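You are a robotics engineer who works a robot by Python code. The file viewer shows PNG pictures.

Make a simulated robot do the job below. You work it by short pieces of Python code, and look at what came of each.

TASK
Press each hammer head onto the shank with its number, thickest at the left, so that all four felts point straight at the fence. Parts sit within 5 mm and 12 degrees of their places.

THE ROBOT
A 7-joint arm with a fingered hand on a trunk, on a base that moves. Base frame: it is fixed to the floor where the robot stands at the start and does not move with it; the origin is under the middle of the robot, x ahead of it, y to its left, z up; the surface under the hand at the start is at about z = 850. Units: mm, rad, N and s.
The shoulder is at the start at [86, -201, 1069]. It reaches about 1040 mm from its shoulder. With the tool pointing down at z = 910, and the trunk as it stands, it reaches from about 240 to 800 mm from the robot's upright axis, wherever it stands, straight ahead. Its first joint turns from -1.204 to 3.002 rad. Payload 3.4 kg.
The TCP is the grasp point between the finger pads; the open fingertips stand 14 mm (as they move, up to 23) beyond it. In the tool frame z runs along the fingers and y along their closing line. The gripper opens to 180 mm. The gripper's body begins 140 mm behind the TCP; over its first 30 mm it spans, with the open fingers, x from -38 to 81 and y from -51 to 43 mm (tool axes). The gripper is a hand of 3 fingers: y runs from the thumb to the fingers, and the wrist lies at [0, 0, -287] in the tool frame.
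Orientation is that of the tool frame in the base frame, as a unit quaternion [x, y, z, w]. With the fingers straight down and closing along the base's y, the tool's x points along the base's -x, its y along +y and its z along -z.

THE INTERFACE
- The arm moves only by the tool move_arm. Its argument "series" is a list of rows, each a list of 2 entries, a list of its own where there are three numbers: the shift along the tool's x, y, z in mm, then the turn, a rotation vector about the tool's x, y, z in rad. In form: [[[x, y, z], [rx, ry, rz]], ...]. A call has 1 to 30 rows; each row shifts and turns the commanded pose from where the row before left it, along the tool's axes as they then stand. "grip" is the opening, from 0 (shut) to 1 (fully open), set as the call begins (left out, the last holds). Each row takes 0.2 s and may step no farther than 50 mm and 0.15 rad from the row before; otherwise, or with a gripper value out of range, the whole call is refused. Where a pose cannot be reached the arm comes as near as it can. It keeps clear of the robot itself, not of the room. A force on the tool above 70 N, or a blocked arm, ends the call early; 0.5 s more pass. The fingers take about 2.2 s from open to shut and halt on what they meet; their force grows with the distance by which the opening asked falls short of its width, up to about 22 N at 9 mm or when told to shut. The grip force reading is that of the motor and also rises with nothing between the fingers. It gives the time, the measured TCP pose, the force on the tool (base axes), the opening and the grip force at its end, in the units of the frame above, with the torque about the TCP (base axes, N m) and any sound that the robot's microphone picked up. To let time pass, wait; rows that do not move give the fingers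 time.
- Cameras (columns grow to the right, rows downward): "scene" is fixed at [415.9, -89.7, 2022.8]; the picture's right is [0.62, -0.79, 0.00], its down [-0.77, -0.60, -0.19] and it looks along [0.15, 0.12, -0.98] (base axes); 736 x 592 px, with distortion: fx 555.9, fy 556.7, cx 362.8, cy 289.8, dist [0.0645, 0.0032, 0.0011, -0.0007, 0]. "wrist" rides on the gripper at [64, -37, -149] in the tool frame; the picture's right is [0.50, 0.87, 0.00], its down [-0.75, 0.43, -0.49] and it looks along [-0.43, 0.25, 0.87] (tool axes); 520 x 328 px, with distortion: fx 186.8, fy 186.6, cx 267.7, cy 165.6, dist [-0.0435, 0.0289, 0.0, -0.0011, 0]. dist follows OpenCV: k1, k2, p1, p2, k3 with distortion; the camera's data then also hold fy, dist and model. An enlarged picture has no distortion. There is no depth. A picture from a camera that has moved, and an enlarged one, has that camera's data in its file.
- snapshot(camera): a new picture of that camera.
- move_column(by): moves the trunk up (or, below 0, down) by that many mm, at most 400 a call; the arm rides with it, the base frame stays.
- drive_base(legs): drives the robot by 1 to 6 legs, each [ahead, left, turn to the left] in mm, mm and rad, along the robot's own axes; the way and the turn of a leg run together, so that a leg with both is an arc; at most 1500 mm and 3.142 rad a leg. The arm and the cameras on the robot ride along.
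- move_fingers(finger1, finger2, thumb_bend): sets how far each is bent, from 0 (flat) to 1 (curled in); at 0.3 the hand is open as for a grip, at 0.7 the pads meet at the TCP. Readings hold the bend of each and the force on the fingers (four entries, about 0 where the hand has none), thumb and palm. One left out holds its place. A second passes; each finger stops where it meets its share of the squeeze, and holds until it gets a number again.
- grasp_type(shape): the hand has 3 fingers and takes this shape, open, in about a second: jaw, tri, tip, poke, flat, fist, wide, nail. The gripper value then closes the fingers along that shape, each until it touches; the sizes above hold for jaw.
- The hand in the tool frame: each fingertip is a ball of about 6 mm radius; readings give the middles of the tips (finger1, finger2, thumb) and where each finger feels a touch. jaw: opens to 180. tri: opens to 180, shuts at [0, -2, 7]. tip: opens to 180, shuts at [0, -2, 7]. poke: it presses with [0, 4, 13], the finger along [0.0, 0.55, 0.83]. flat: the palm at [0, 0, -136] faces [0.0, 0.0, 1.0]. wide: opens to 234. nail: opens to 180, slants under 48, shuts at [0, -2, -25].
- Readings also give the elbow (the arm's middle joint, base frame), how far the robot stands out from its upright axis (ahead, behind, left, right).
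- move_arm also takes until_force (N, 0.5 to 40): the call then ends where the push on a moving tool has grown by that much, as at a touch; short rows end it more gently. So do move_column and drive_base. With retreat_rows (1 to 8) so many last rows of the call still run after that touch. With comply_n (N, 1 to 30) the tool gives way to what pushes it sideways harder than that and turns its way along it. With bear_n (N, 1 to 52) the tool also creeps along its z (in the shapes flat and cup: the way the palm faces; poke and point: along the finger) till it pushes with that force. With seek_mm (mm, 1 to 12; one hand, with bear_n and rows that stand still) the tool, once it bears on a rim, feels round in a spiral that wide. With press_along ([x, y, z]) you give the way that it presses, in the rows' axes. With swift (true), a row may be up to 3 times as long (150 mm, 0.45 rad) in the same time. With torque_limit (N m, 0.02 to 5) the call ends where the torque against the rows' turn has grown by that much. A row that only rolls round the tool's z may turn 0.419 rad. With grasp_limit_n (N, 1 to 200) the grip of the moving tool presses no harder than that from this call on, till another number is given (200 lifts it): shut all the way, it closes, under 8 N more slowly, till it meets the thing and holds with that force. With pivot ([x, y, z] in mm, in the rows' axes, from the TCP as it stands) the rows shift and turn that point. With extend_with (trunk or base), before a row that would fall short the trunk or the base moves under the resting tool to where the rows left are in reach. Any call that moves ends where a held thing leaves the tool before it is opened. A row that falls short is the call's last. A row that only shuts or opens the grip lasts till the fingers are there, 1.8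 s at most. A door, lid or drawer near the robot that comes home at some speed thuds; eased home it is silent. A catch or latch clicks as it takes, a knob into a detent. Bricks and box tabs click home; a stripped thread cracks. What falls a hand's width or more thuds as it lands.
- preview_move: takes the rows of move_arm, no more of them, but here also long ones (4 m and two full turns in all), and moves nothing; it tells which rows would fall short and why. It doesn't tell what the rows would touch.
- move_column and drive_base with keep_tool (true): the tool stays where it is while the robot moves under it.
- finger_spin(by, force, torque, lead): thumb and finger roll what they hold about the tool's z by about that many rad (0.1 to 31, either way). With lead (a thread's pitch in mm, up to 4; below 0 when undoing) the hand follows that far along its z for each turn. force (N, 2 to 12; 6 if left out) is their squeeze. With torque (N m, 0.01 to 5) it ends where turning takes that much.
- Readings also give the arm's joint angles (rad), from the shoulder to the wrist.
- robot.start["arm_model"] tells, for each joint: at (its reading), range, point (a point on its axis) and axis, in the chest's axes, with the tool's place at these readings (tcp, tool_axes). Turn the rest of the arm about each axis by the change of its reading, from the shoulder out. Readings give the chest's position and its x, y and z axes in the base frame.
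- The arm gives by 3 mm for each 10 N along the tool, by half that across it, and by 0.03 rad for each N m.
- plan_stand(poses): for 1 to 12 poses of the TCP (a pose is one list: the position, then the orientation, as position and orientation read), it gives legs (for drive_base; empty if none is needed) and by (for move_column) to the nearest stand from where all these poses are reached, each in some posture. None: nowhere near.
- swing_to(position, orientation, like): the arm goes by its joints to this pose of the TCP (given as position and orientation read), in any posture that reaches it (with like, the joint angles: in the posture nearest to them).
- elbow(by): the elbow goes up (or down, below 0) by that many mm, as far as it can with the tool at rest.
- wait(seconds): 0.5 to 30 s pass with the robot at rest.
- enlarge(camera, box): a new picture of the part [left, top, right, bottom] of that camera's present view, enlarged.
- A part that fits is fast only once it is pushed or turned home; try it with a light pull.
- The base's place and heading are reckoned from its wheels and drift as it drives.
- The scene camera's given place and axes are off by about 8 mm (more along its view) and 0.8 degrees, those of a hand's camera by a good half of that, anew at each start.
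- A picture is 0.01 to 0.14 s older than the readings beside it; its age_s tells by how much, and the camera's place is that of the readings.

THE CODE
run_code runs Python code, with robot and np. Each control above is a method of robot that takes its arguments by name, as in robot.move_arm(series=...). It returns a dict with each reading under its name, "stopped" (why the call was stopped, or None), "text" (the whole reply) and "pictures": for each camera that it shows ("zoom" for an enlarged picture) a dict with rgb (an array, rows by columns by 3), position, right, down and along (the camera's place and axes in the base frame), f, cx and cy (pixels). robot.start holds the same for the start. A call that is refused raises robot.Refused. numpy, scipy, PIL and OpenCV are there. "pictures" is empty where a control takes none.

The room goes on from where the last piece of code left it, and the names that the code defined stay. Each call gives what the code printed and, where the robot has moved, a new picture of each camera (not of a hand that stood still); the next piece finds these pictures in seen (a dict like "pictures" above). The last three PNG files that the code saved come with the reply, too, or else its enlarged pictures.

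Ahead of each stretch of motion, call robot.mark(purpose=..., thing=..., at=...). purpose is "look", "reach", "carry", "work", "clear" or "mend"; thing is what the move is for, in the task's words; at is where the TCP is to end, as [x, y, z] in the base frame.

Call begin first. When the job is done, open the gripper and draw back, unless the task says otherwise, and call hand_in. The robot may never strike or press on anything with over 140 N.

Request:
begin()

```text
The code runs in /workdir/runs/start0.
time: 0.0
position: [483.0, -206.8, 1238.1]
orientation: [0.0, 1.0, 0.002, -0.001]
contact_force: [-0.2, -0.2, 0.0]
torque: [0.01, 0.01, 0.0]
opening: 180.0
grasp_force: 0.1
shape: jaw
bend: [0.3, 0.3, 0.3]
finger forces: [0.1, 0.0, 0.0, 0.0, 0.0, 0.2]
fingertips: [[84.0, 48.1, 7.1], [-83.0, 48.0, 7.4], [0.1, -96.2, 7.0]]
joint angles: [2.932, 0.639, -2.128, 1.295, -0.794, 2.011, 2.147]
elbow: [240.0, -409.2, 1356.9]
trunk travel left (down, up): [-179.0, 363.0]
robot x, y, heading: [0.6, 1.0, -0.0]
stands out: [575.0, 255.0, 237.0, 499.0]
chest position: [70.7, -4.7, 1073.6]
chest axes: [[0.9739, 0.0009, -0.2268], [0.0, 1.0, 0.0042], [0.2268, -0.0041, 0.9739]]
at 0 s; pictures: scene, wrist
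```

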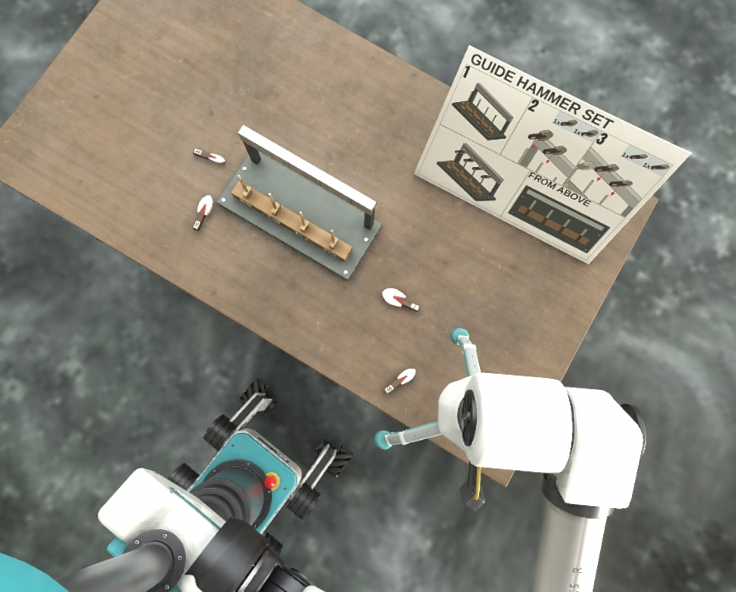

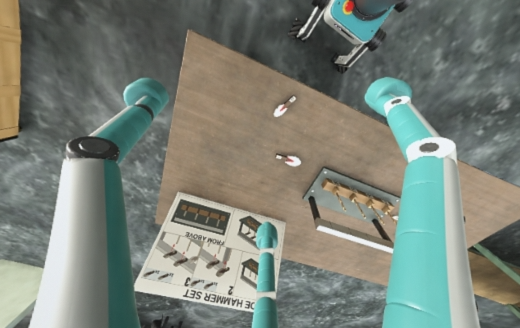

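```python
from PIL import Image
import cv2
print(robot.start.keys())
def save(p,name,s=1):
    im=Image.fromarray(p['rgb'].astype(np.uint8)) if isinstance(p,dict) else Image.fromarray(p)
    if s!=1: im=im.resize((int(im.width*s),int(im.height*s)),Image.LANCZOS)
    im.save(name)
z1=robot.enlarge(camera='scene',box=[405,35,700,275])
print(z1['text']); print({k:v for k,v in z1['pictures']['zoom'].items() if k!='rgb'}, z1['pictures']['zoom']['rgb'].shape)
save(z1['pictures']['zoom'],'a.png')
z2=robot.enlarge(camera='scene',box=[180,110,400,290])
save(z2['pictures']['zoom'],'b.png')
z3=robot.enlarge(camera='scene',box=[340,275,470,405])
save(z3['pictures']['zoom'],'c.png')
print(robot.start['arm_model'])
```

```text
dict_keys(['stopped', 'text', 'time', 'position', 'orientation', 'contact_force', 'torque', 'opening', 'grasp_force', 'shape', 'bend', 'finger forces', 'fingertips', 'joint angles', 'elbow', 'trunk travel left (down, up)', 'robot x, y, heading', 'stands out', 'chest position', 'chest axes', 'pictures', 'arm_model'])
2.49 times; it has an f, cx and cy of its own
{'position': array([ 415.9,  -89.7, 2022.8]), 'right': array([ 0.6152, -0.7884,  0.    ]), 'down': array([-0.7741, -0.604 , -0.1895]), 'along': array([ 0.1494,  0.1166, -0.9819]), 'f': 1382.5, 'cx': -94.3, 'cy': 625.1, 'age_s': 0.081} (589, 736, 3)
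{'at': [2.93198, 0.63809, -2.12791, 1.29416, -0.79465, 2.00992, 2.14623], 'range': [[-1.15192, 2.96706], [-0.40143, 2.56563], [-2.56563, 2.56563], [0.03491, 2.51327], [-2.86234, 2.86234], [-2.00713, 2.00713], [-3.00197, 3.00197]], 'point': [[15.8, -121.6, 0.5], [15.8, -196.5, 0.8], [34.7, -264.9, 91.8], [98.7, -402.6, 316.6], [171.3, -370.6, 404.1], [291.5, -195.3, 536.7], [304.1, -195.7, 483.1]], 'axis': [[-0.0009, -1.0, 0.0041], [0.9789, -0.0018, -0.2044], [0.1636, -0.5926, 0.7887], [-0.7661, 0.4273, 0.48], [0.6426, 0.4951, 0.5848], [-0.5279, 0.8392, -0.1304], [0.2295, -0.0069, -0.9733]], 'slides': [False, False, False, False, False, False, False], 'tcp': [357.4, -197.3, 257.1], 'tool_axes': [[-0.9733, 0.0006, -0.2295], [0.0022, 1.0, -0.0066], [0.2295, -0.0069, -0.9733]]}
at 0 s; pictures: a.png, b.png, c.png
```

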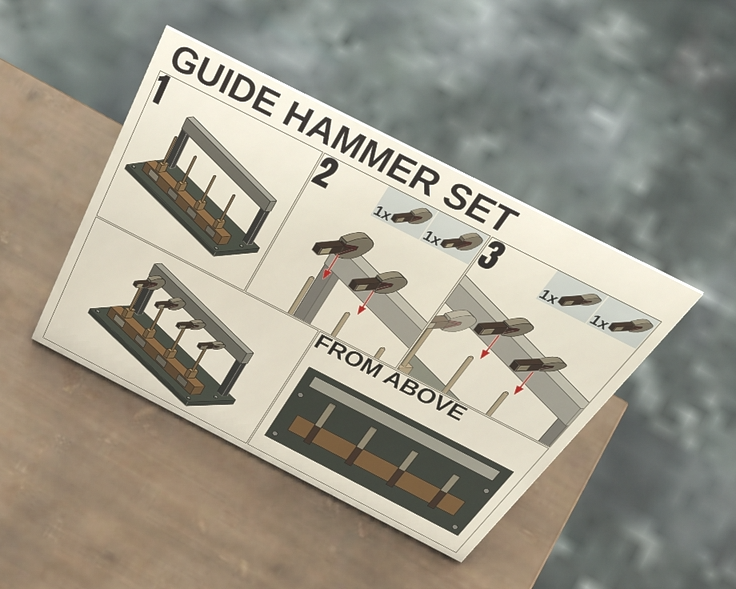

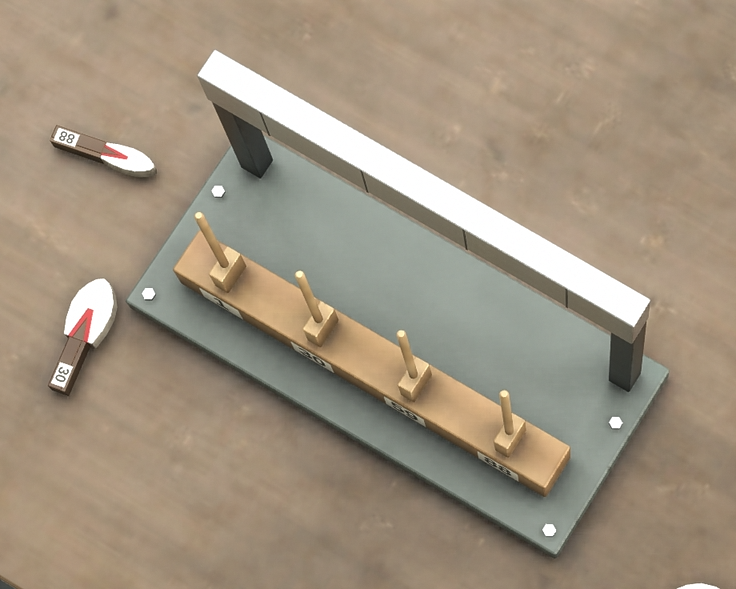

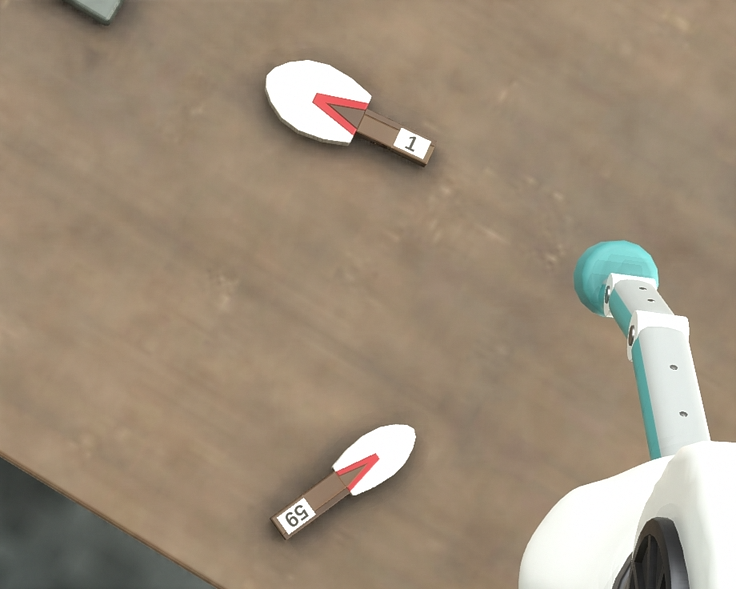

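```python
def zoom(cam,box,name=None):
    z=robot.enlarge(camera=cam,box=box)['pictures']['zoom']
    if name: save(z,name)
    return z
zoom('scene',[510,95,620,195],'a.png');zoom('scene',[570,125,680,225],'b.png');zoom('scene',[425,125,525,215],'c.png')
```

```text
at 0 s; pictures: a.png, b.png, c.png
```

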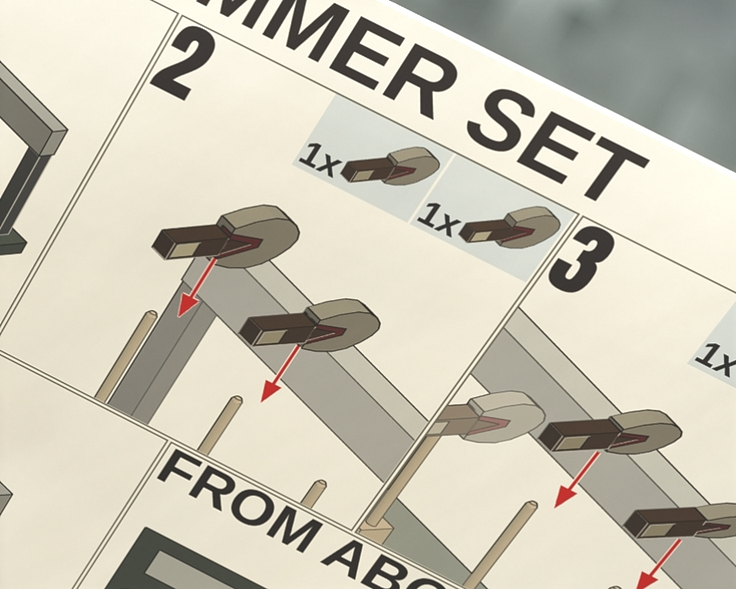

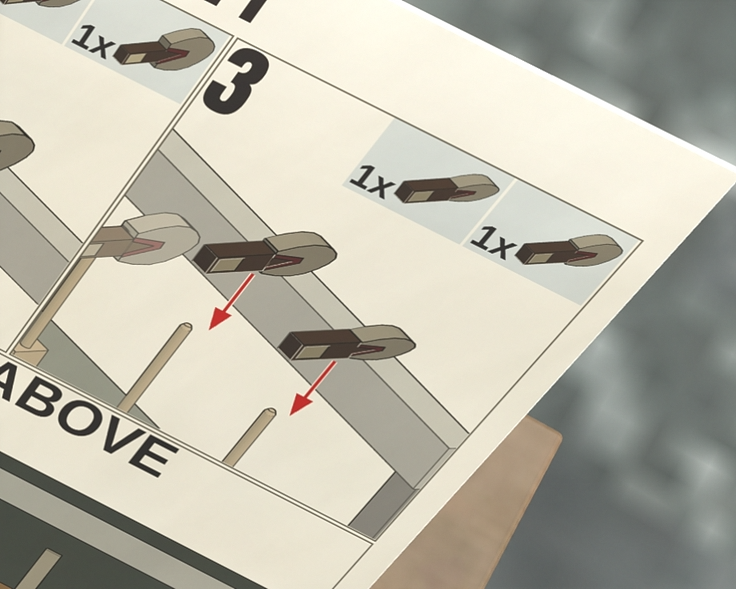

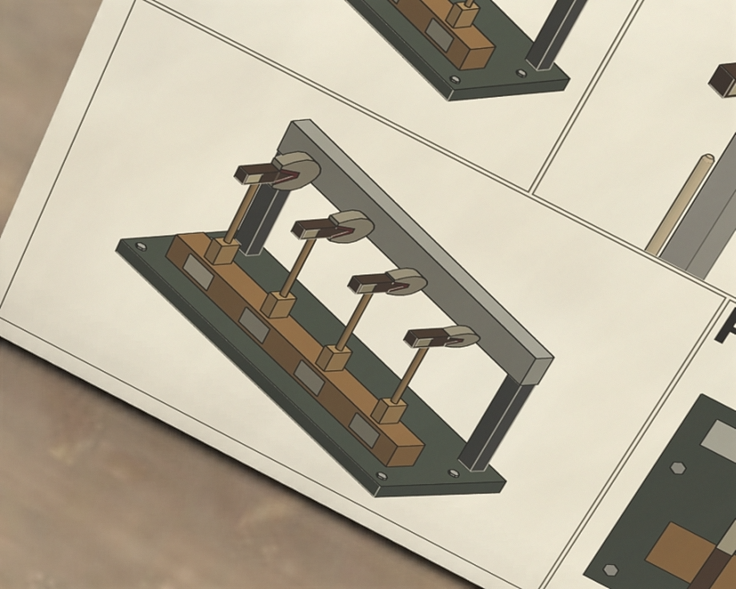

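```python
Z1=zoom('scene',[370,275,430,325],'a.png');Z59=zoom('scene',[370,355,430,405],'b.png');Z30=zoom('scene',[160,140,280,240],'c.png')
```

```text
at 0 s; pictures: a.png, b.png, c.png
```

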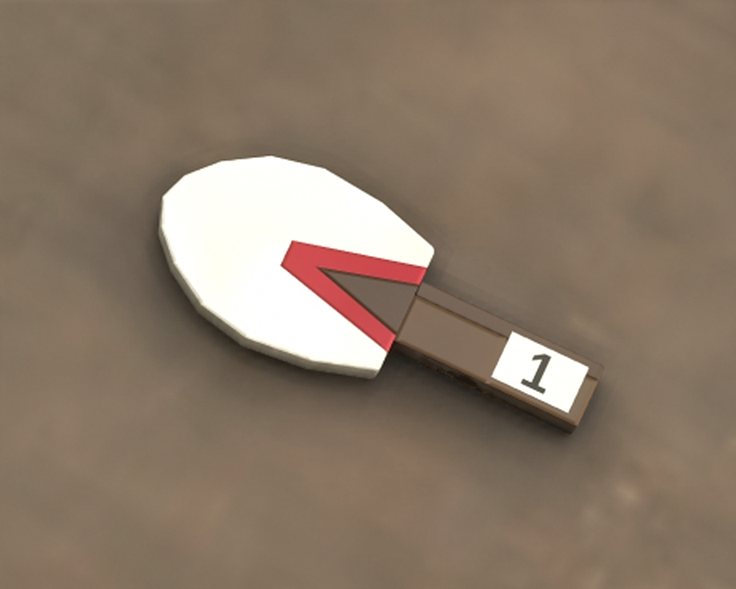

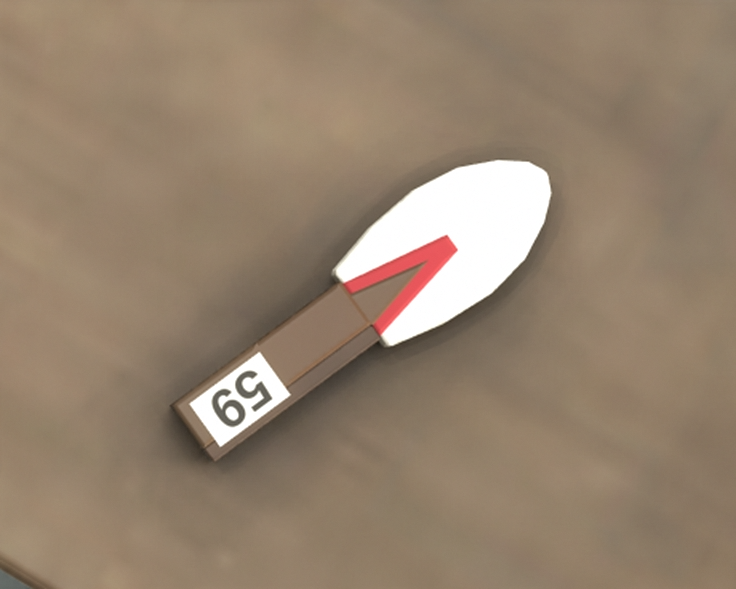

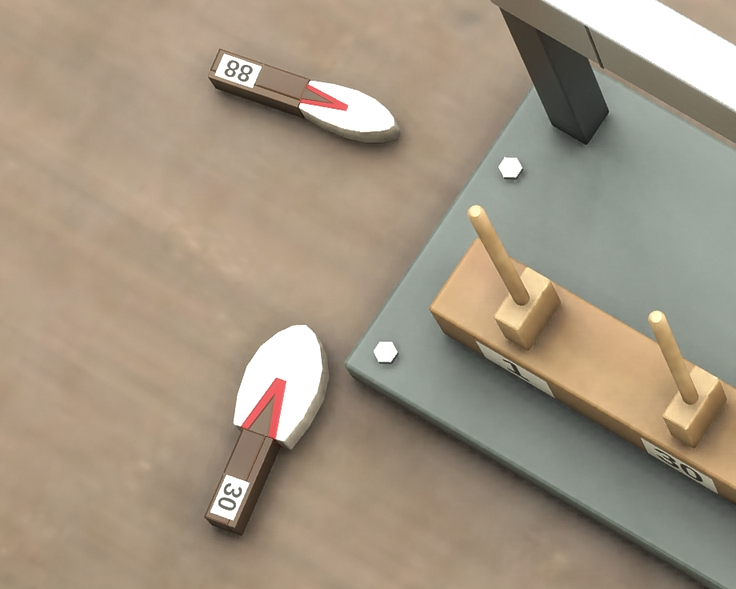

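```python
Z30=zoom('scene',[180,190,230,235],'a.png');Z88=zoom('scene',[185,135,235,175],'b.png');Zt=zoom('scene',[400,295,425,315],'c.png')
```

```text
at 0 s; pictures: a.png, b.png, c.png
```

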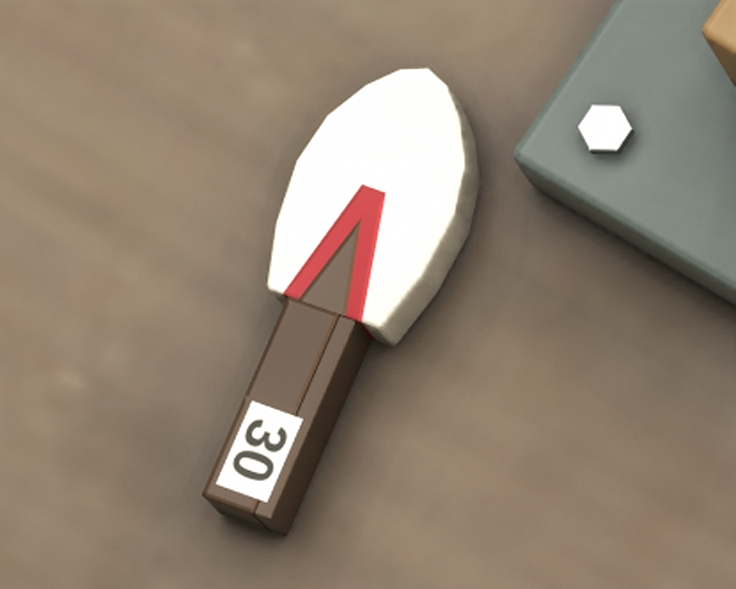

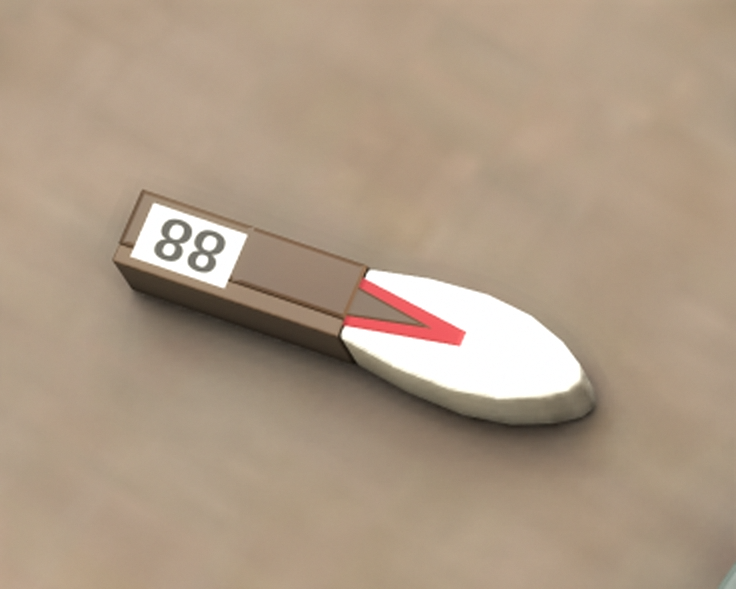

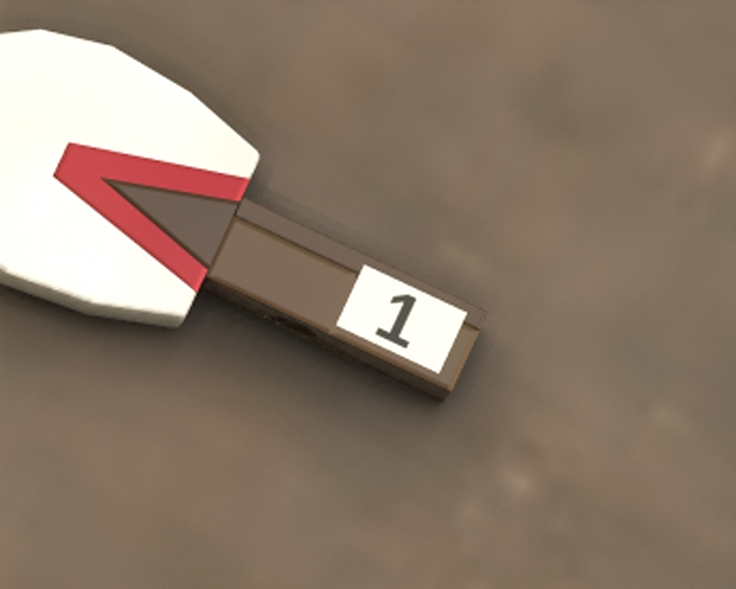

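```python
W59=zoom('wrist',[265,88,305,122],'a.png');W1=zoom('wrist',[268,143,308,177],'b.png');Wj=zoom('wrist',[295,160,410,260],'c.png')
print({k:v for k,v in Wj.items() if k!='rgb'})
```

```text
{'position': array([ 417.7, -245.9, 1387.5]), 'right': array([-4.996e-01,  8.663e-01,  3.000e-04]), 'down': array([0.7537, 0.4345, 0.4932]), 'along': array([ 0.4271,  0.2466, -0.8699]), 'f': 600.0, 'cx': -17.0, 'cy': 18.3, 'age_s': 0.033}
at 0 s; pictures: a.png, b.png, c.png
```

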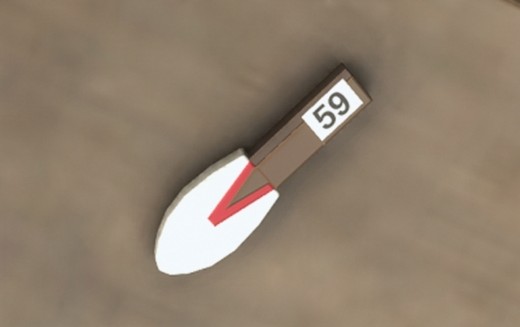

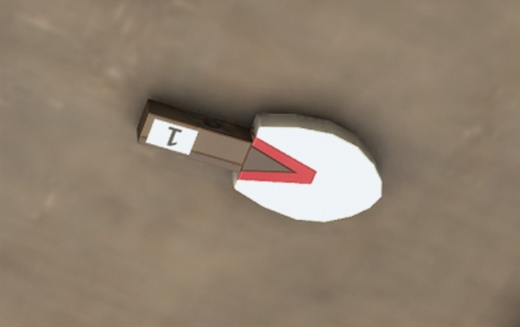

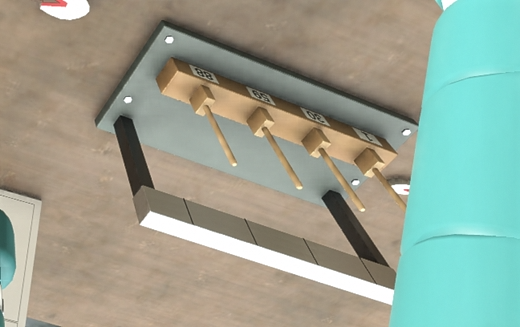

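```python
zoom('wrist',[340,60,480,170],'a.png');zoom('wrist',[220,205,320,300],'b.png');zoom('scene',[360,315,520,475],'c.png')
```

```text
at 0 s; pictures: a.png, b.png, c.png
```

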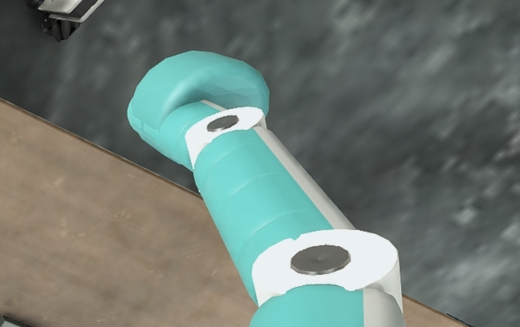

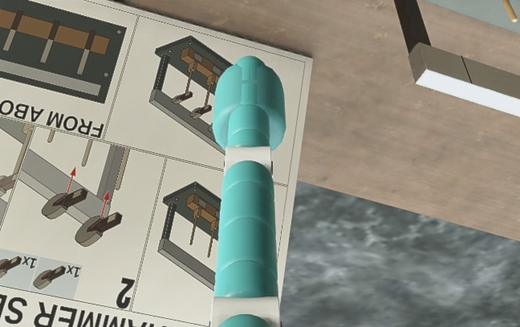

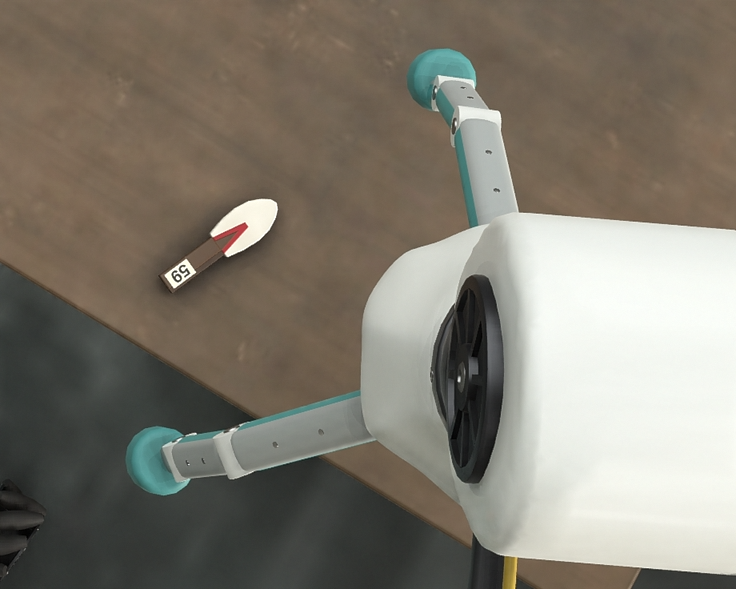

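```python
from scipy.spatial.transform import Rotation as Rot
from scipy.optimize import least_squares
np.set_printoptions(precision=2,suppress=True,linewidth=160)
def ray(p,u,v):
    d=np.array(p['right'])*(u-p['cx'])/p['f']+np.array(p['down'])*(v-p['cy'])/p['f']+np.array(p['along'])
    return np.array(p['position'],float),d/np.linalg.norm(d)
def onz(p,u,v,z):
    o,d=ray(p,u,v); return o+d*(z-o[2])/d[2]
def proj(p,X):
    q=np.array(X,float)-p['position']
    return np.array([p['cx']+p['f']*(q@p['right'])/(q@p['along']),p['cy']+p['f']*(q@p['down'])/(q@p['along'])]).T
def tri(rays):
    A=np.zeros((3,3));b=np.zeros(3)
    for o,d in rays:
        M=np.eye(3)-np.outer(d,d);A+=M;b+=M@o
    X=np.linalg.solve(A,b)
    return X,[float(np.linalg.norm(np.cross(X-o,d))) for o,d in rays]
SJ1=zoom('scene',[210,115,330,235],'a.png');SJ2=zoom('scene',[280,180,400,290],'b.png');WJ=zoom('wrist',[298,162,402,256])
save(WJ,'c.png',2)
print(SJ1['rgb'].shape,SJ2['rgb'].shape,WJ['rgb'].shape)
print({k:v for k,v in robot.start['pictures']['wrist'].items() if k!='rgb'})
```

```text
(589, 736, 3) (589, 736, 3) (327, 520, 3)
{'position': array([ 417.7, -245.9, 1387.5]), 'right': array([-0.5 ,  0.87,  0.  ]), 'down': array([0.75, 0.43, 0.49]), 'along': array([ 0.43,  0.25, -0.87]), 'f': 186.8, 'cx': 267.7, 'cy': 165.6, 'fy': 186.6, 'dist': array([-0.04,  0.03,  0.  , -0.  ,  0.  ]), 'model': 'radial', 'age_s': 0.033}
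at 0 s; pictures: a.png, b.png, c.png
```

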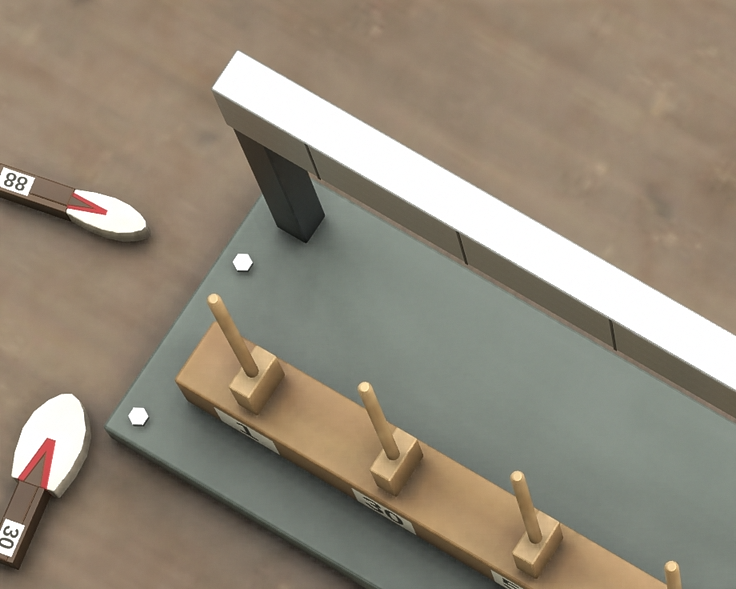

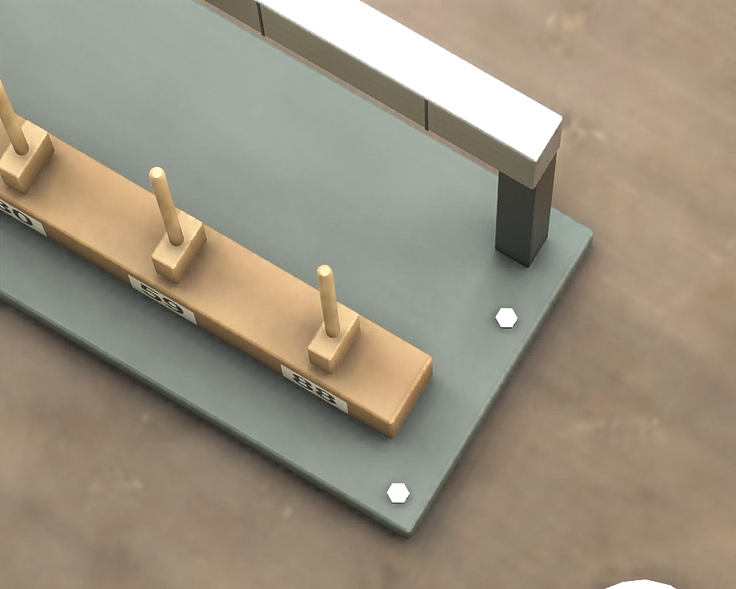

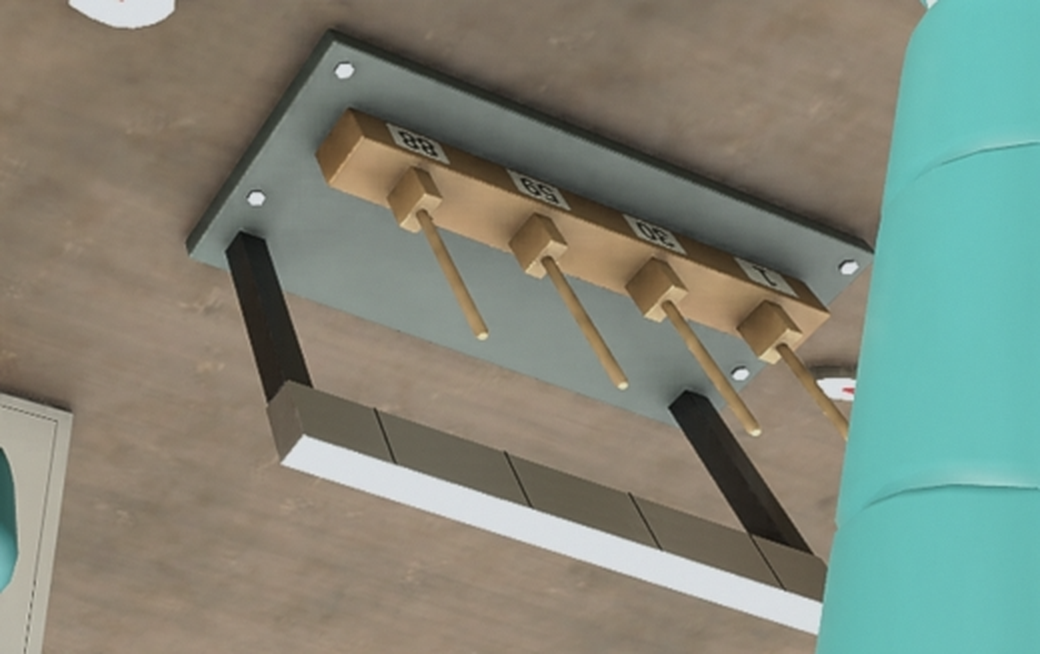

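```python
obs={ # name: [(pic,u,v),...]
'boltFR':[(SJ2,398,493),(WJ,344/2,70/2)],
'boltBR':[(SJ2,506,318),(WJ,256/2,198/2)],
'boltFL':[(SJ1,138,417),(WJ,849/2,268/2)],
'boltBL':[(SJ1,243,262),(WJ,740/2,373/2)],
's88':[(SJ2,324,270),(WJ,482/2,336/2)],
's59':[(SJ2,156,173),(WJ,623/2,385/2)],
's30':[(SJ1,364,387),(WJ,755/2,432/2)],
'b88':[(SJ2,332,333),(WJ,423/2,214/2)],
'b59':[(SJ2,176,240),(WJ,548/2,261/2)],
'b30':[(SJ1,391,453),(WJ,669/2,306/2)],
'b1':[(SJ1,251,373),(WJ,783/2,349/2)],
'fenceRnear':[(SJ2,536,162),(WJ,304/2,434/2)],
'fenceRfar':[(SJ2,562,119),(WJ,281/2,463/2)],
'm88top':[(SJ2,426,99),(WJ,396/2,464/2)],
'm88bot':[(SJ2,427,130),(WJ,375/2,408/2)],
'm59top':[(SJ1,611,319),(WJ,530/2,507/2)],
'm30top':[(SJ1,458,231),(WJ,661/2,550/2)],
'm1top':[(SJ1,308,144),(WJ,783/2,589/2)],
'l1':[(Z1,540,372),(W1,171,136)],
'v1':[(Z1,287,253),(W1,314,178)],
'l59':[(Z59,240,399),(W59,333,110)],
'v59':[(Z59,452,243),(W59,212,222)],
}
P={}
for k,o in obs.items():
    X,e=tri([ray(*a) for a in o]);P[k]=X;print(k,X,np.round(e,1))
```

```text
boltFR [610.1  104.74 826.84] [4.5 4.5]
boltBR [696.16 113.72 830.41] [5.8 5.8]
boltFL [568.71 420.2  838.7 ] [3.4 3.4]
boltBL [655.86 431.54 836.39] [3.9 3.9]
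s88 [636.93 154.26 969.73] [5.1 5.1]
s59 [627.15 226.21 971.66] [4.6 4.6]
s30 [618.29 298.39 972.6 ] [4.4 4.4]
b88 [636.05 155.74 884.35] [4.9 4.9]
b59 [627.25 228.38 885.9 ] [4.4 4.4]
b30 [618.16 301.65 887.26] [4.1 4.1]
b1 [608.49 372.01 890.12] [4.3 4.3]
fenceRnear [714.62 114.99 981.19] [5.9 5.9]
fenceRfar [733.6  117.04 981.96] [6.4 6.4]
m88top [708.57 161.84 982.01] [5.6 5.6]
m88bot [708.5  162.2  948.25] [5.6 5.6]
m59top [700.2  234.38 981.59] [5.3 5.3]
m30top [690.71 306.38 983.45] [4.8 4.8]
m1top [682.15 378.57 983.34] [4.5 4.5]
l1 [645.8  -63.08 813.33] [6.6 6.6]
v1 [633.72 -11.28 816.37] [5.7 5.7]
l59 [ 468.35 -124.35  779.26] [2.1 2.1]
v59 [ 516.85 -139.16  782.73] [4. 4.]
at 0 s; pictures: none, as the robot has not moved
```

```python
def corr(p,d):
    A=np.array([p['right'],p['down'],p['along']],float).T
    A2=A@Rot.from_rotvec(d[3:6]).as_matrix()
    q=dict(p);q['position']=np.array(p['position'])+A@d[:3];q['right'],q['down'],q['along']=A2.T
    return q
zt=861
H={
1:dict(p=Z1,tip=(168,192),shA=(424,281),shB=(397,340),endA=(604,368),endB=(576,427),fA=(326,168),fB=(243,338),sA=(434,250),sB=(378,371)),
59:dict(p=Z59,tip=(547,171),shA=(378,335),shB=(342,284),endA=(214,461),endB=(172,405),fA=(487,293),fB=(420,184),sA=(387,346),sB=(334,272)),
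30:dict(p=Z30,tip=(415,69),shA=(359,321),shB=(289,298),endA=(272,523),endB=(203,494),fA=(463,228),fB=(296,160),sA=(383,328),sB=(268,287)),
88:dict(p=Z88,tip=(583,376),shA=(342,331),shB=(367,266),endA=(113,260),endB=(143,190),fA=(440,385),fB=(480,288),sA=(342,335),sB=(368,268)),
}
Z30=zoom('scene',[180,190,230,235]);H[30]['p']=Z30
for k,h in H.items():
    g={n:onz(h['p'],*v,zt) for n,v in h.items() if n!='p'}
    sh=(g['shA']+g['shB'])/2;en=(g['endA']+g['endB'])/2
    f=(g['tip']-en);f/=np.linalg.norm(f);c=np.cross(f,[0,0,1])
    print(k,'shoulder',sh,'yaw',np.degrees(np.arctan2(f[1],f[0])).round(1))
    print({n:np.round([(v-sh)@f,(v-sh)@c],1).tolist() for n,v in g.items()})
    if k==1: print('hole',[(onz(Zt,*uv,855.5)-sh)@f for uv in [(266,313),(291,323),(316,334)]], 'thick',[(z,(onz(Z1,372,379,z)-g['sB']).round(1)) for z in (848,850,852)])
    if k==30: print([(z,(onz(Z30,287,535,z)-g['endA']).round(1)) for z in (848,850,852)])
    if k==88: print([(z,(onz(Z88,134,291,z)-g['endA']).round(1)) for z in (848,850,852)])
S=robot.start['pictures']['scene']
print('table',[onz(S,*uv,850) for uv in [(0,180),(508,485),(657,198)]])
print('sign',[onz(S,*uv,850) for uv in [(415,174),(588,263)]])
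```

```text
1 shoulder [626.25 -35.23 861.  ] yaw 101.5
{'tip': [48.6, 0.1], 'shA': [0.2, 5.9], 'shB': [-0.2, -5.9], 'endA': [-35.6, 6.0], 'endB': [-35.7, -5.9], 'fA': [25.0, 16.7], 'fB': [24.8, -17.9], 'sA': [1.0, 11.8], 'sB': [0.5, -12.5]}
hole [np.float64(-9.106892222569726), np.float64(-12.703406115578824), np.float64(-16.356983583739467)] thick [(848, array([  0.4,   0.6, -13. ])), (850, array([  0. ,   0.5, -11. ])), (852, array([-0.3,  0.4, -9. ]))]
59 shoulder [ 488.05 -128.83  861.  ] yaw -16.1
{'tip': [40.7, -0.0], 'shA': [-0.1, 5.4], 'shB': [0.1, -5.4], 'endA': [-36.0, 6.0], 'endB': [-36.2, -6.0], 'fA': [19.6, 10.7], 'fB': [21.4, -11.2], 'sA': [0.1, 7.8], 'sB': [0.2, -7.8]}
30 shoulder [510.16 427.55 861.  ] yaw 19.6
{'tip': [44.0, -1.0], 'shA': [-0.0, 6.3], 'shB': [0.0, -6.3], 'endA': [-37.1, 5.4], 'endB': [-36.0, -7.3], 'fA': [20.5, 16.8], 'fB': [22.8, -14.0], 'sA': [0.1, 10.5], 'sB': [0.7, -10.3]}
[(848, array([  0.7,   2.2, -13. ])), (850, array([  0.5,   1.4, -11. ])), (852, array([ 0.4,  0.5, -9. ]))]
88 shoulder [622.34 502.63 861.  ] yaw -71.2
{'tip': [37.1, 0.3], 'shA': [0.2, 5.5], 'shB': [-0.2, -5.5], 'endA': [-36.7, 6.2], 'endB': [-36.8, -5.7], 'fA': [17.4, 8.7], 'fB': [17.2, -7.8], 'sA': [0.4, 6.1], 'sB': [0.1, -5.2]}
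[(848, array([  0.3,   1.1, -13. ])), (850, array([ -0. ,   0.1, -11. ])), (852, array([-0.4, -1. , -9. ]))]
table [array([292.71, 842.16, 850.  ]), array([ 458.71, -426.87,  850.  ]), array([1159.62, -337.56,  850.  ])]
sign [array([874.38, 119.85, 850.  ]), array([ 941.49, -299.08,  850.  ])]
at 0 s; pictures: 023_zoom.png
```

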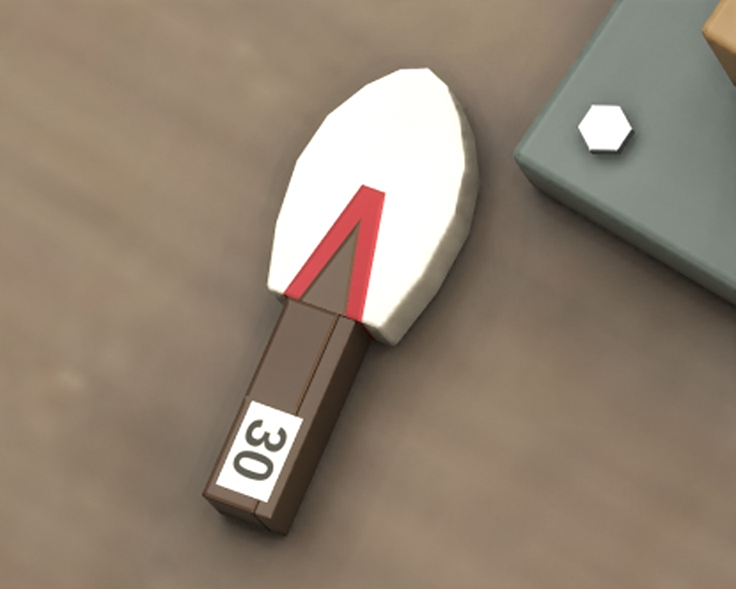

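```python
st=robot.start
R0=Rot.from_quat(st['orientation']);p0=np.array(st['position'])
tips=p0+R0.apply(st['fingertips'])
def overlay(p,pts,r,name,s=2):
    im=cv2.resize(p['rgb'].astype(np.uint8),None,fx=s,fy=s,interpolation=cv2.INTER_CUBIC)
    for X in pts:
        o=np.array(p['position']);d=(X-o)/np.linalg.norm(X-o);a=np.cross(d,[0.1,0.3,1]);a/=np.linalg.norm(a);b=np.cross(d,a)
        uv=np.array([proj(p,X+r*(a*np.cos(t)+b*np.sin(t))) for t in np.linspace(0,6.283,40)])
        cv2.polylines(im,[np.round((uv+.5)*s-.5).astype(np.int32)],True,(255,0,0),1,cv2.LINE_AA)
    save(im,name)
F1=zoom('wrist',[350,65,430,125]);F2=zoom('wrist',[235,212,300,262]);F3=zoom('wrist',[105,65,185,125])
overlay(F1,tips,6.5,'a.png');overlay(F2,tips,6.5,'b.png');overlay(F3,tips,6.5,'c.png')
```

```text
at 0 s; pictures: a.png, b.png, c.png
```

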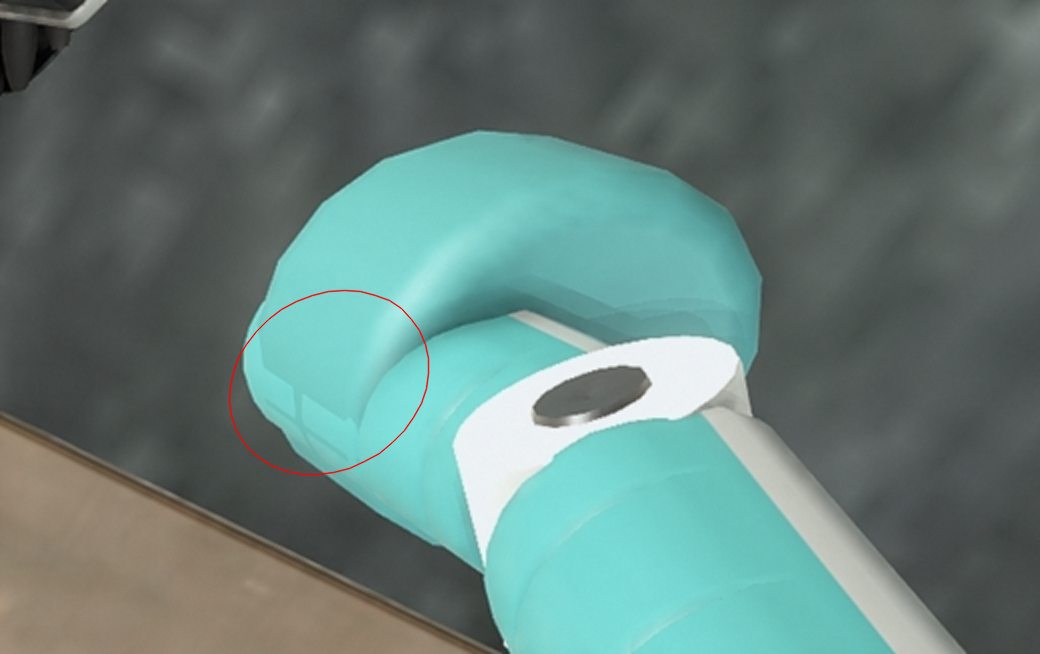

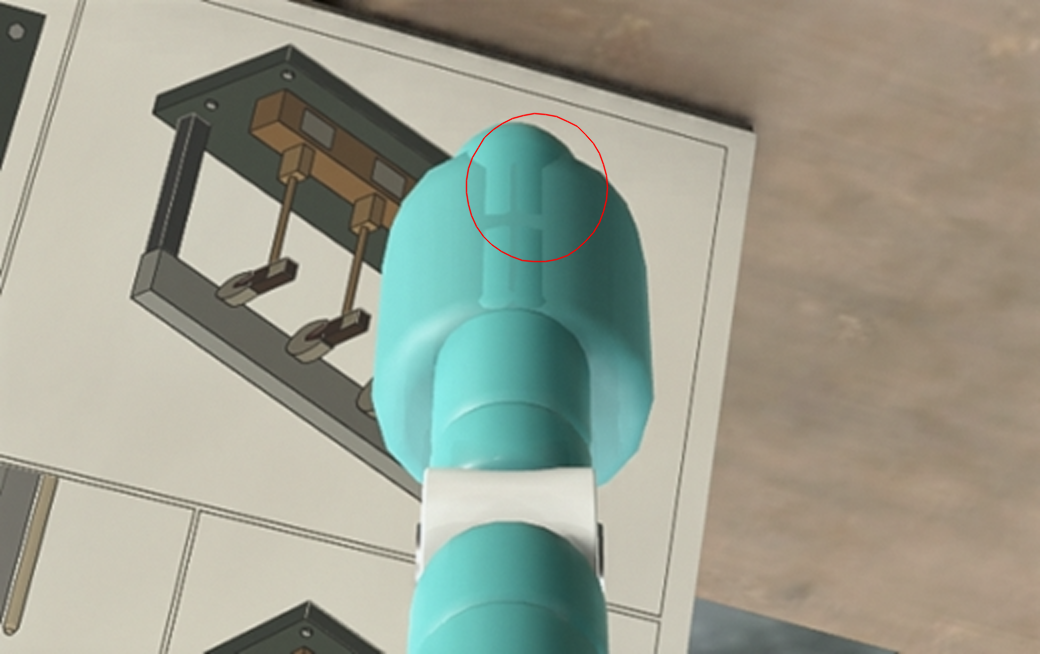

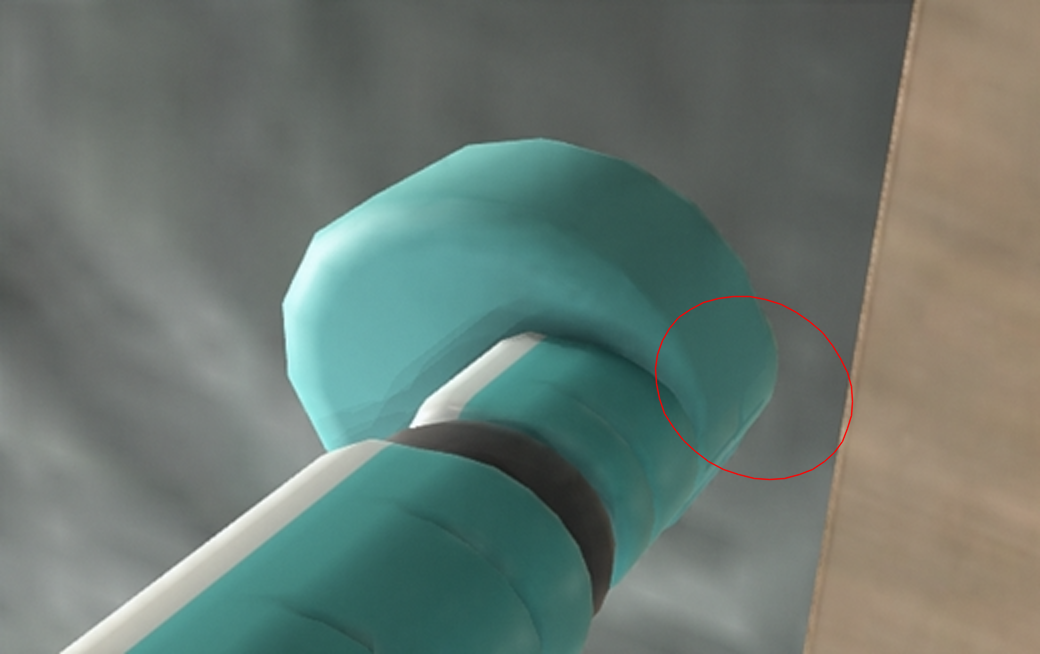

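```python
am=st['arm_model']
q0=np.array(am['at']);rng=np.array(am['range']);JP=np.array(am['point']);JA=np.array(am['axis']);JA/=np.linalg.norm(JA,axis=1)[:,None]
Rt0=Rot.from_matrix(np.array(am['tool_axes']).T).as_matrix();pt0=np.array(am['tcp'])
def chest(r): return np.array(r['chest position']),Rot.from_matrix(np.array(r['chest axes']).T).as_matrix()
def fk(q,ch,pts=False):
    R=np.eye(3);t=np.zeros(3);out=[]
    for i in range(7):
        out.append(ch[0]+ch[1]@(R@JP[i]+t))
        Ri=Rot.from_rotvec(JA[i]*(q[i]-q0[i])).as_matrix()
        t=t+R@(JP[i]-Ri@JP[i]);R=R@Ri
    p=ch[0]+ch[1]@(R@pt0+t);RR=ch[1]@R@Rt0
    return (p,RR,np.array(out)) if pts else (p,RR)
ch0=chest(st)
print(fk(q0,ch0,True))
def ik(p,R,ch,qs,w=0.02):
    def f(q):
        a,b=fk(q,ch);return np.r_[(a-p)/100,Rot.from_matrix(b@R.T).as_rotvec()*3,w*(q-qs)]
    s=least_squares(f,np.clip(qs,rng[:,0]+.021,rng[:,1]-.021),bounds=(rng[:,0]+.02,rng[:,1]-.02))
    return s.x,np.linalg.norm(s.fun[:6])*100
def U(a): a=np.radians(a);return np.array([np.cos(a),np.sin(a),0])
def Rdown(yawx):
    x=U(yawx);z=np.array([0,0,-1.]);return np.array([x,np.cross(z,x),z]).T
def Rlevel(a):
    z=U(a);y=np.array([0,0,-1.]);return np.array([np.cross(y,z),y,z]).T
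def path(seq,ch,q,verbose=True):
    p,R=fk(q,ch)
    for name,p1,R1 in seq:
        rv=Rot.from_matrix(R.T@R1).as_rotvec();n=int(max(np.linalg.norm(p1-p)/60,np.linalg.norm(rv)/.2))+1;em=0
        for s in np.arange(1,n+1)/n:
            q,e=ik(p+(p1-p)*s,R@Rot.from_rotvec(rv*s).as_matrix(),ch,q);em=max(em,e)
        p,R=np.array(p1,float),R1
        if verbose: print(name,q,'err %.1f max %.1f'%(e,em),'elbow',fk(q,ch,True)[2][3].round())
    return q
SH={1:np.array([600,352,985.]),30:np.array([609,283,985.]),59:np.array([618,214,985.]),88:np.array([627,145,985.])}
HD={1:(np.array([629,-47,868.]),101.5),30:(np.array([499,423,868.]),19.6),59:(np.array([477,-126,868.]),-16.1),88:(np.array([618,514,868.]),-71.2)}
for by in (300,450):
  for a in (7,):
    print('base y',by,'dir',a)
    ch=(ch0[0]+[0,by,0],ch0[1]);seq=[]
    for k in (1,30,59,88):
        seq+=[(f'pick{k}',HD[k][0],Rdown(HD[k][1]+180)),(f' place{k}',SH[k],Rlevel(a)),(f' grip{k}',SH[k],Rdown(a+270)),(f' end{k}',SH[k],Rdown(187))]
    path(seq,ch,q0)
```

```text
(array([ 477.09, -202.72, 1242.11]), array([[-1.,  0.,  0.],
       [ 0.,  1., -0.],
       [-0., -0., -1.]]), array([[  86.2 , -126.29, 1069.99],
       [  86.26, -201.19, 1069.97],
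       [ 125.31, -269.94, 1154.02],
       [ 238.62, -408.5 , 1357.87],
       [ 329.18, -376.79, 1426.76],
       [ 476.33, -201.93, 1529.37],
       [ 476.44, -202.1 , 1474.31]]))
base y 300 dir 7
pick1 [ 2.31  0.96 -2.14  1.4  -1.27  1.49  0.14] err 0.0 max 0.0 elbow [ 307. -200. 1174.]
 place1 [ 2.22  0.15 -1.97  2.37 -2.84  1.93  2.13] err 0.0 max 0.0 elbow [ 442.   71. 1217.]
 grip1 [ 2.12  0.24 -1.54  1.22 -1.31  1.78  0.89] err 0.0 max 0.0 elbow [ 448.   39. 1191.]
 end1 [ 2.19  0.24 -1.65  1.23 -1.22  1.71  2.44] err 0.0 max 0.0 elbow [ 440.   38. 1212.]
pick30 [ 2.06  0.16 -1.68  1.54 -1.31  1.51  2.59] err 0.0 max 0.0 elbow [ 458.   68. 1168.]
 place30 [ 2.55 -0.   -2.33  2.45 -2.71  1.77  2.62] err 0.0 max 0.0 elbow [ 381.  122. 1318.]
 grip30 [ 2.45  0.34 -2.1   1.34 -0.91  1.48  0.68] err 0.0 max 0.0 elbow [ 392.   -2. 1283.]
 end30 [ 2.6   0.25 -2.37  1.37 -0.68  1.35  2.13] err 0.0 max 0.0 elbow [ 365.   26. 1327.]
pick59 [ 2.86  1.38 -2.55  1.8  -1.39  1.61  2.19] err 0.0 max 0.0 elbow [ 154. -276. 1136.]
 place59 [ 2.62 -0.01 -2.55  2.49 -2.8   1.71  2.79] err 11.4 max 11.7 elbow [ 366.  122. 1335.]
 grip59 [ 2.54  0.43 -2.26  1.39 -0.85  1.44  0.54] err 0.0 max 9.0 elbow [ 365.  -39. 1299.]
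 end59 [ 2.69  0.31 -2.55  1.42 -0.61  1.3   1.97] err 0.0 max 0.0 elbow [ 340.   -3. 1343.]
pick88 [ 2.29 -0.19 -2.55  0.92 -0.21  1.22  2.98] err 137.1 max 137.1 elbow [ 428.  189. 1226.]
 place88 [ 2.63  0.23 -2.55  2.49 -2.84  1.64  2.6 ] err 43.4 max 107.2 elbow [ 361.   29. 1333.]
 grip88 [ 1.94  0.62 -1.25  1.34 -1.54  1.99  0.62] err 0.0 max 17.0 elbow [ 412. -100. 1128.]
 end88 [ 1.95  0.62 -1.27  1.34 -1.53  1.98  2.19] err 0.0 max 0.0 elbow [ 411. -101. 1130.]
base y 450 dir 7
pick1 [ 2.33  1.07 -2.2   1.14 -1.28  1.54 -0.22] err 0.0 max 0.0 elbow [ 273.  -77. 1158.]
 place1 [ 0.13 -0.38  0.14  2.49 -2.71  0.89 -0.65] err 26.4 max 37.1 elbow [ 85. 388. 710.]
 grip1 [ 1.93  0.54 -1.24  1.42 -1.51  1.99  0.78] err 0.0 max 51.8 elbow [ 427.   76. 1127.]
 end1 [ 1.95  0.55 -1.27  1.42 -1.49  1.97  2.35] err 0.0 max 0.0 elbow [ 425.   74. 1132.]
pick30 [ 1.77  0.53 -1.32  1.81 -1.53  1.81  2.51] err 0.0 max 0.0 elbow [ 435.   83. 1070.]
 place30 [ 2.6   0.22 -2.55  2.49 -2.84  1.69  2.61] err 57.7 max 57.7 elbow [ 369.  182. 1324.]
 grip30 [ 1.94  0.67 -1.26  1.42 -1.51  1.99  0.65] err 0.0 max 29.9 elbow [ 401.   32. 1127.]
 end30 [ 1.96  0.68 -1.29  1.42 -1.5   1.97  2.22] err 0.0 max 0.0 elbow [ 399.   31. 1131.]
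pick59 [ 1.78  1.54 -1.33  1.47 -1.59  1.79  1.78] err 0.0 max 0.0 elbow [ 129. -135. 1077.]
 place59 [ 0.36 -0.21  0.58  2.46 -2.42  1.2  -0.62] err 0.0 max 32.3 elbow [164. 311. 697.]
 grip59 [ 1.96  0.79 -1.29  1.38 -1.53  1.99  0.5 ] err 0.0 max 2.4 elbow [ 374.   -2. 1127.]
 end59 [ 1.97  0.79 -1.31  1.38 -1.51  1.98  2.07] err 0.0 max 0.0 elbow [ 373.   -3. 1130.]
pick88 [ 2.37  0.08 -2.55  1.15 -0.37  1.21  2.98] err 115.2 max 115.2 elbow [ 424.  236. 1256.]
 place88 [ 2.86  1.92 -2.55  2.44 -2.84  0.6   1.05] err 8.5 max 98.4 elbow [  55. -119.  958.]
 grip88 [ 2.58  0.79 -2.34  1.34 -1.03  1.56  0.21] err 0.0 max 0.0 elbow [ 304.   -9. 1258.]
 end88 [ 2.69  0.72 -2.55  1.35 -0.9   1.47  1.72] err 0.0 max 0.0 elbow [ 296.    9. 1288.]
at 0 s; pictures: none, as the robot has not moved
```

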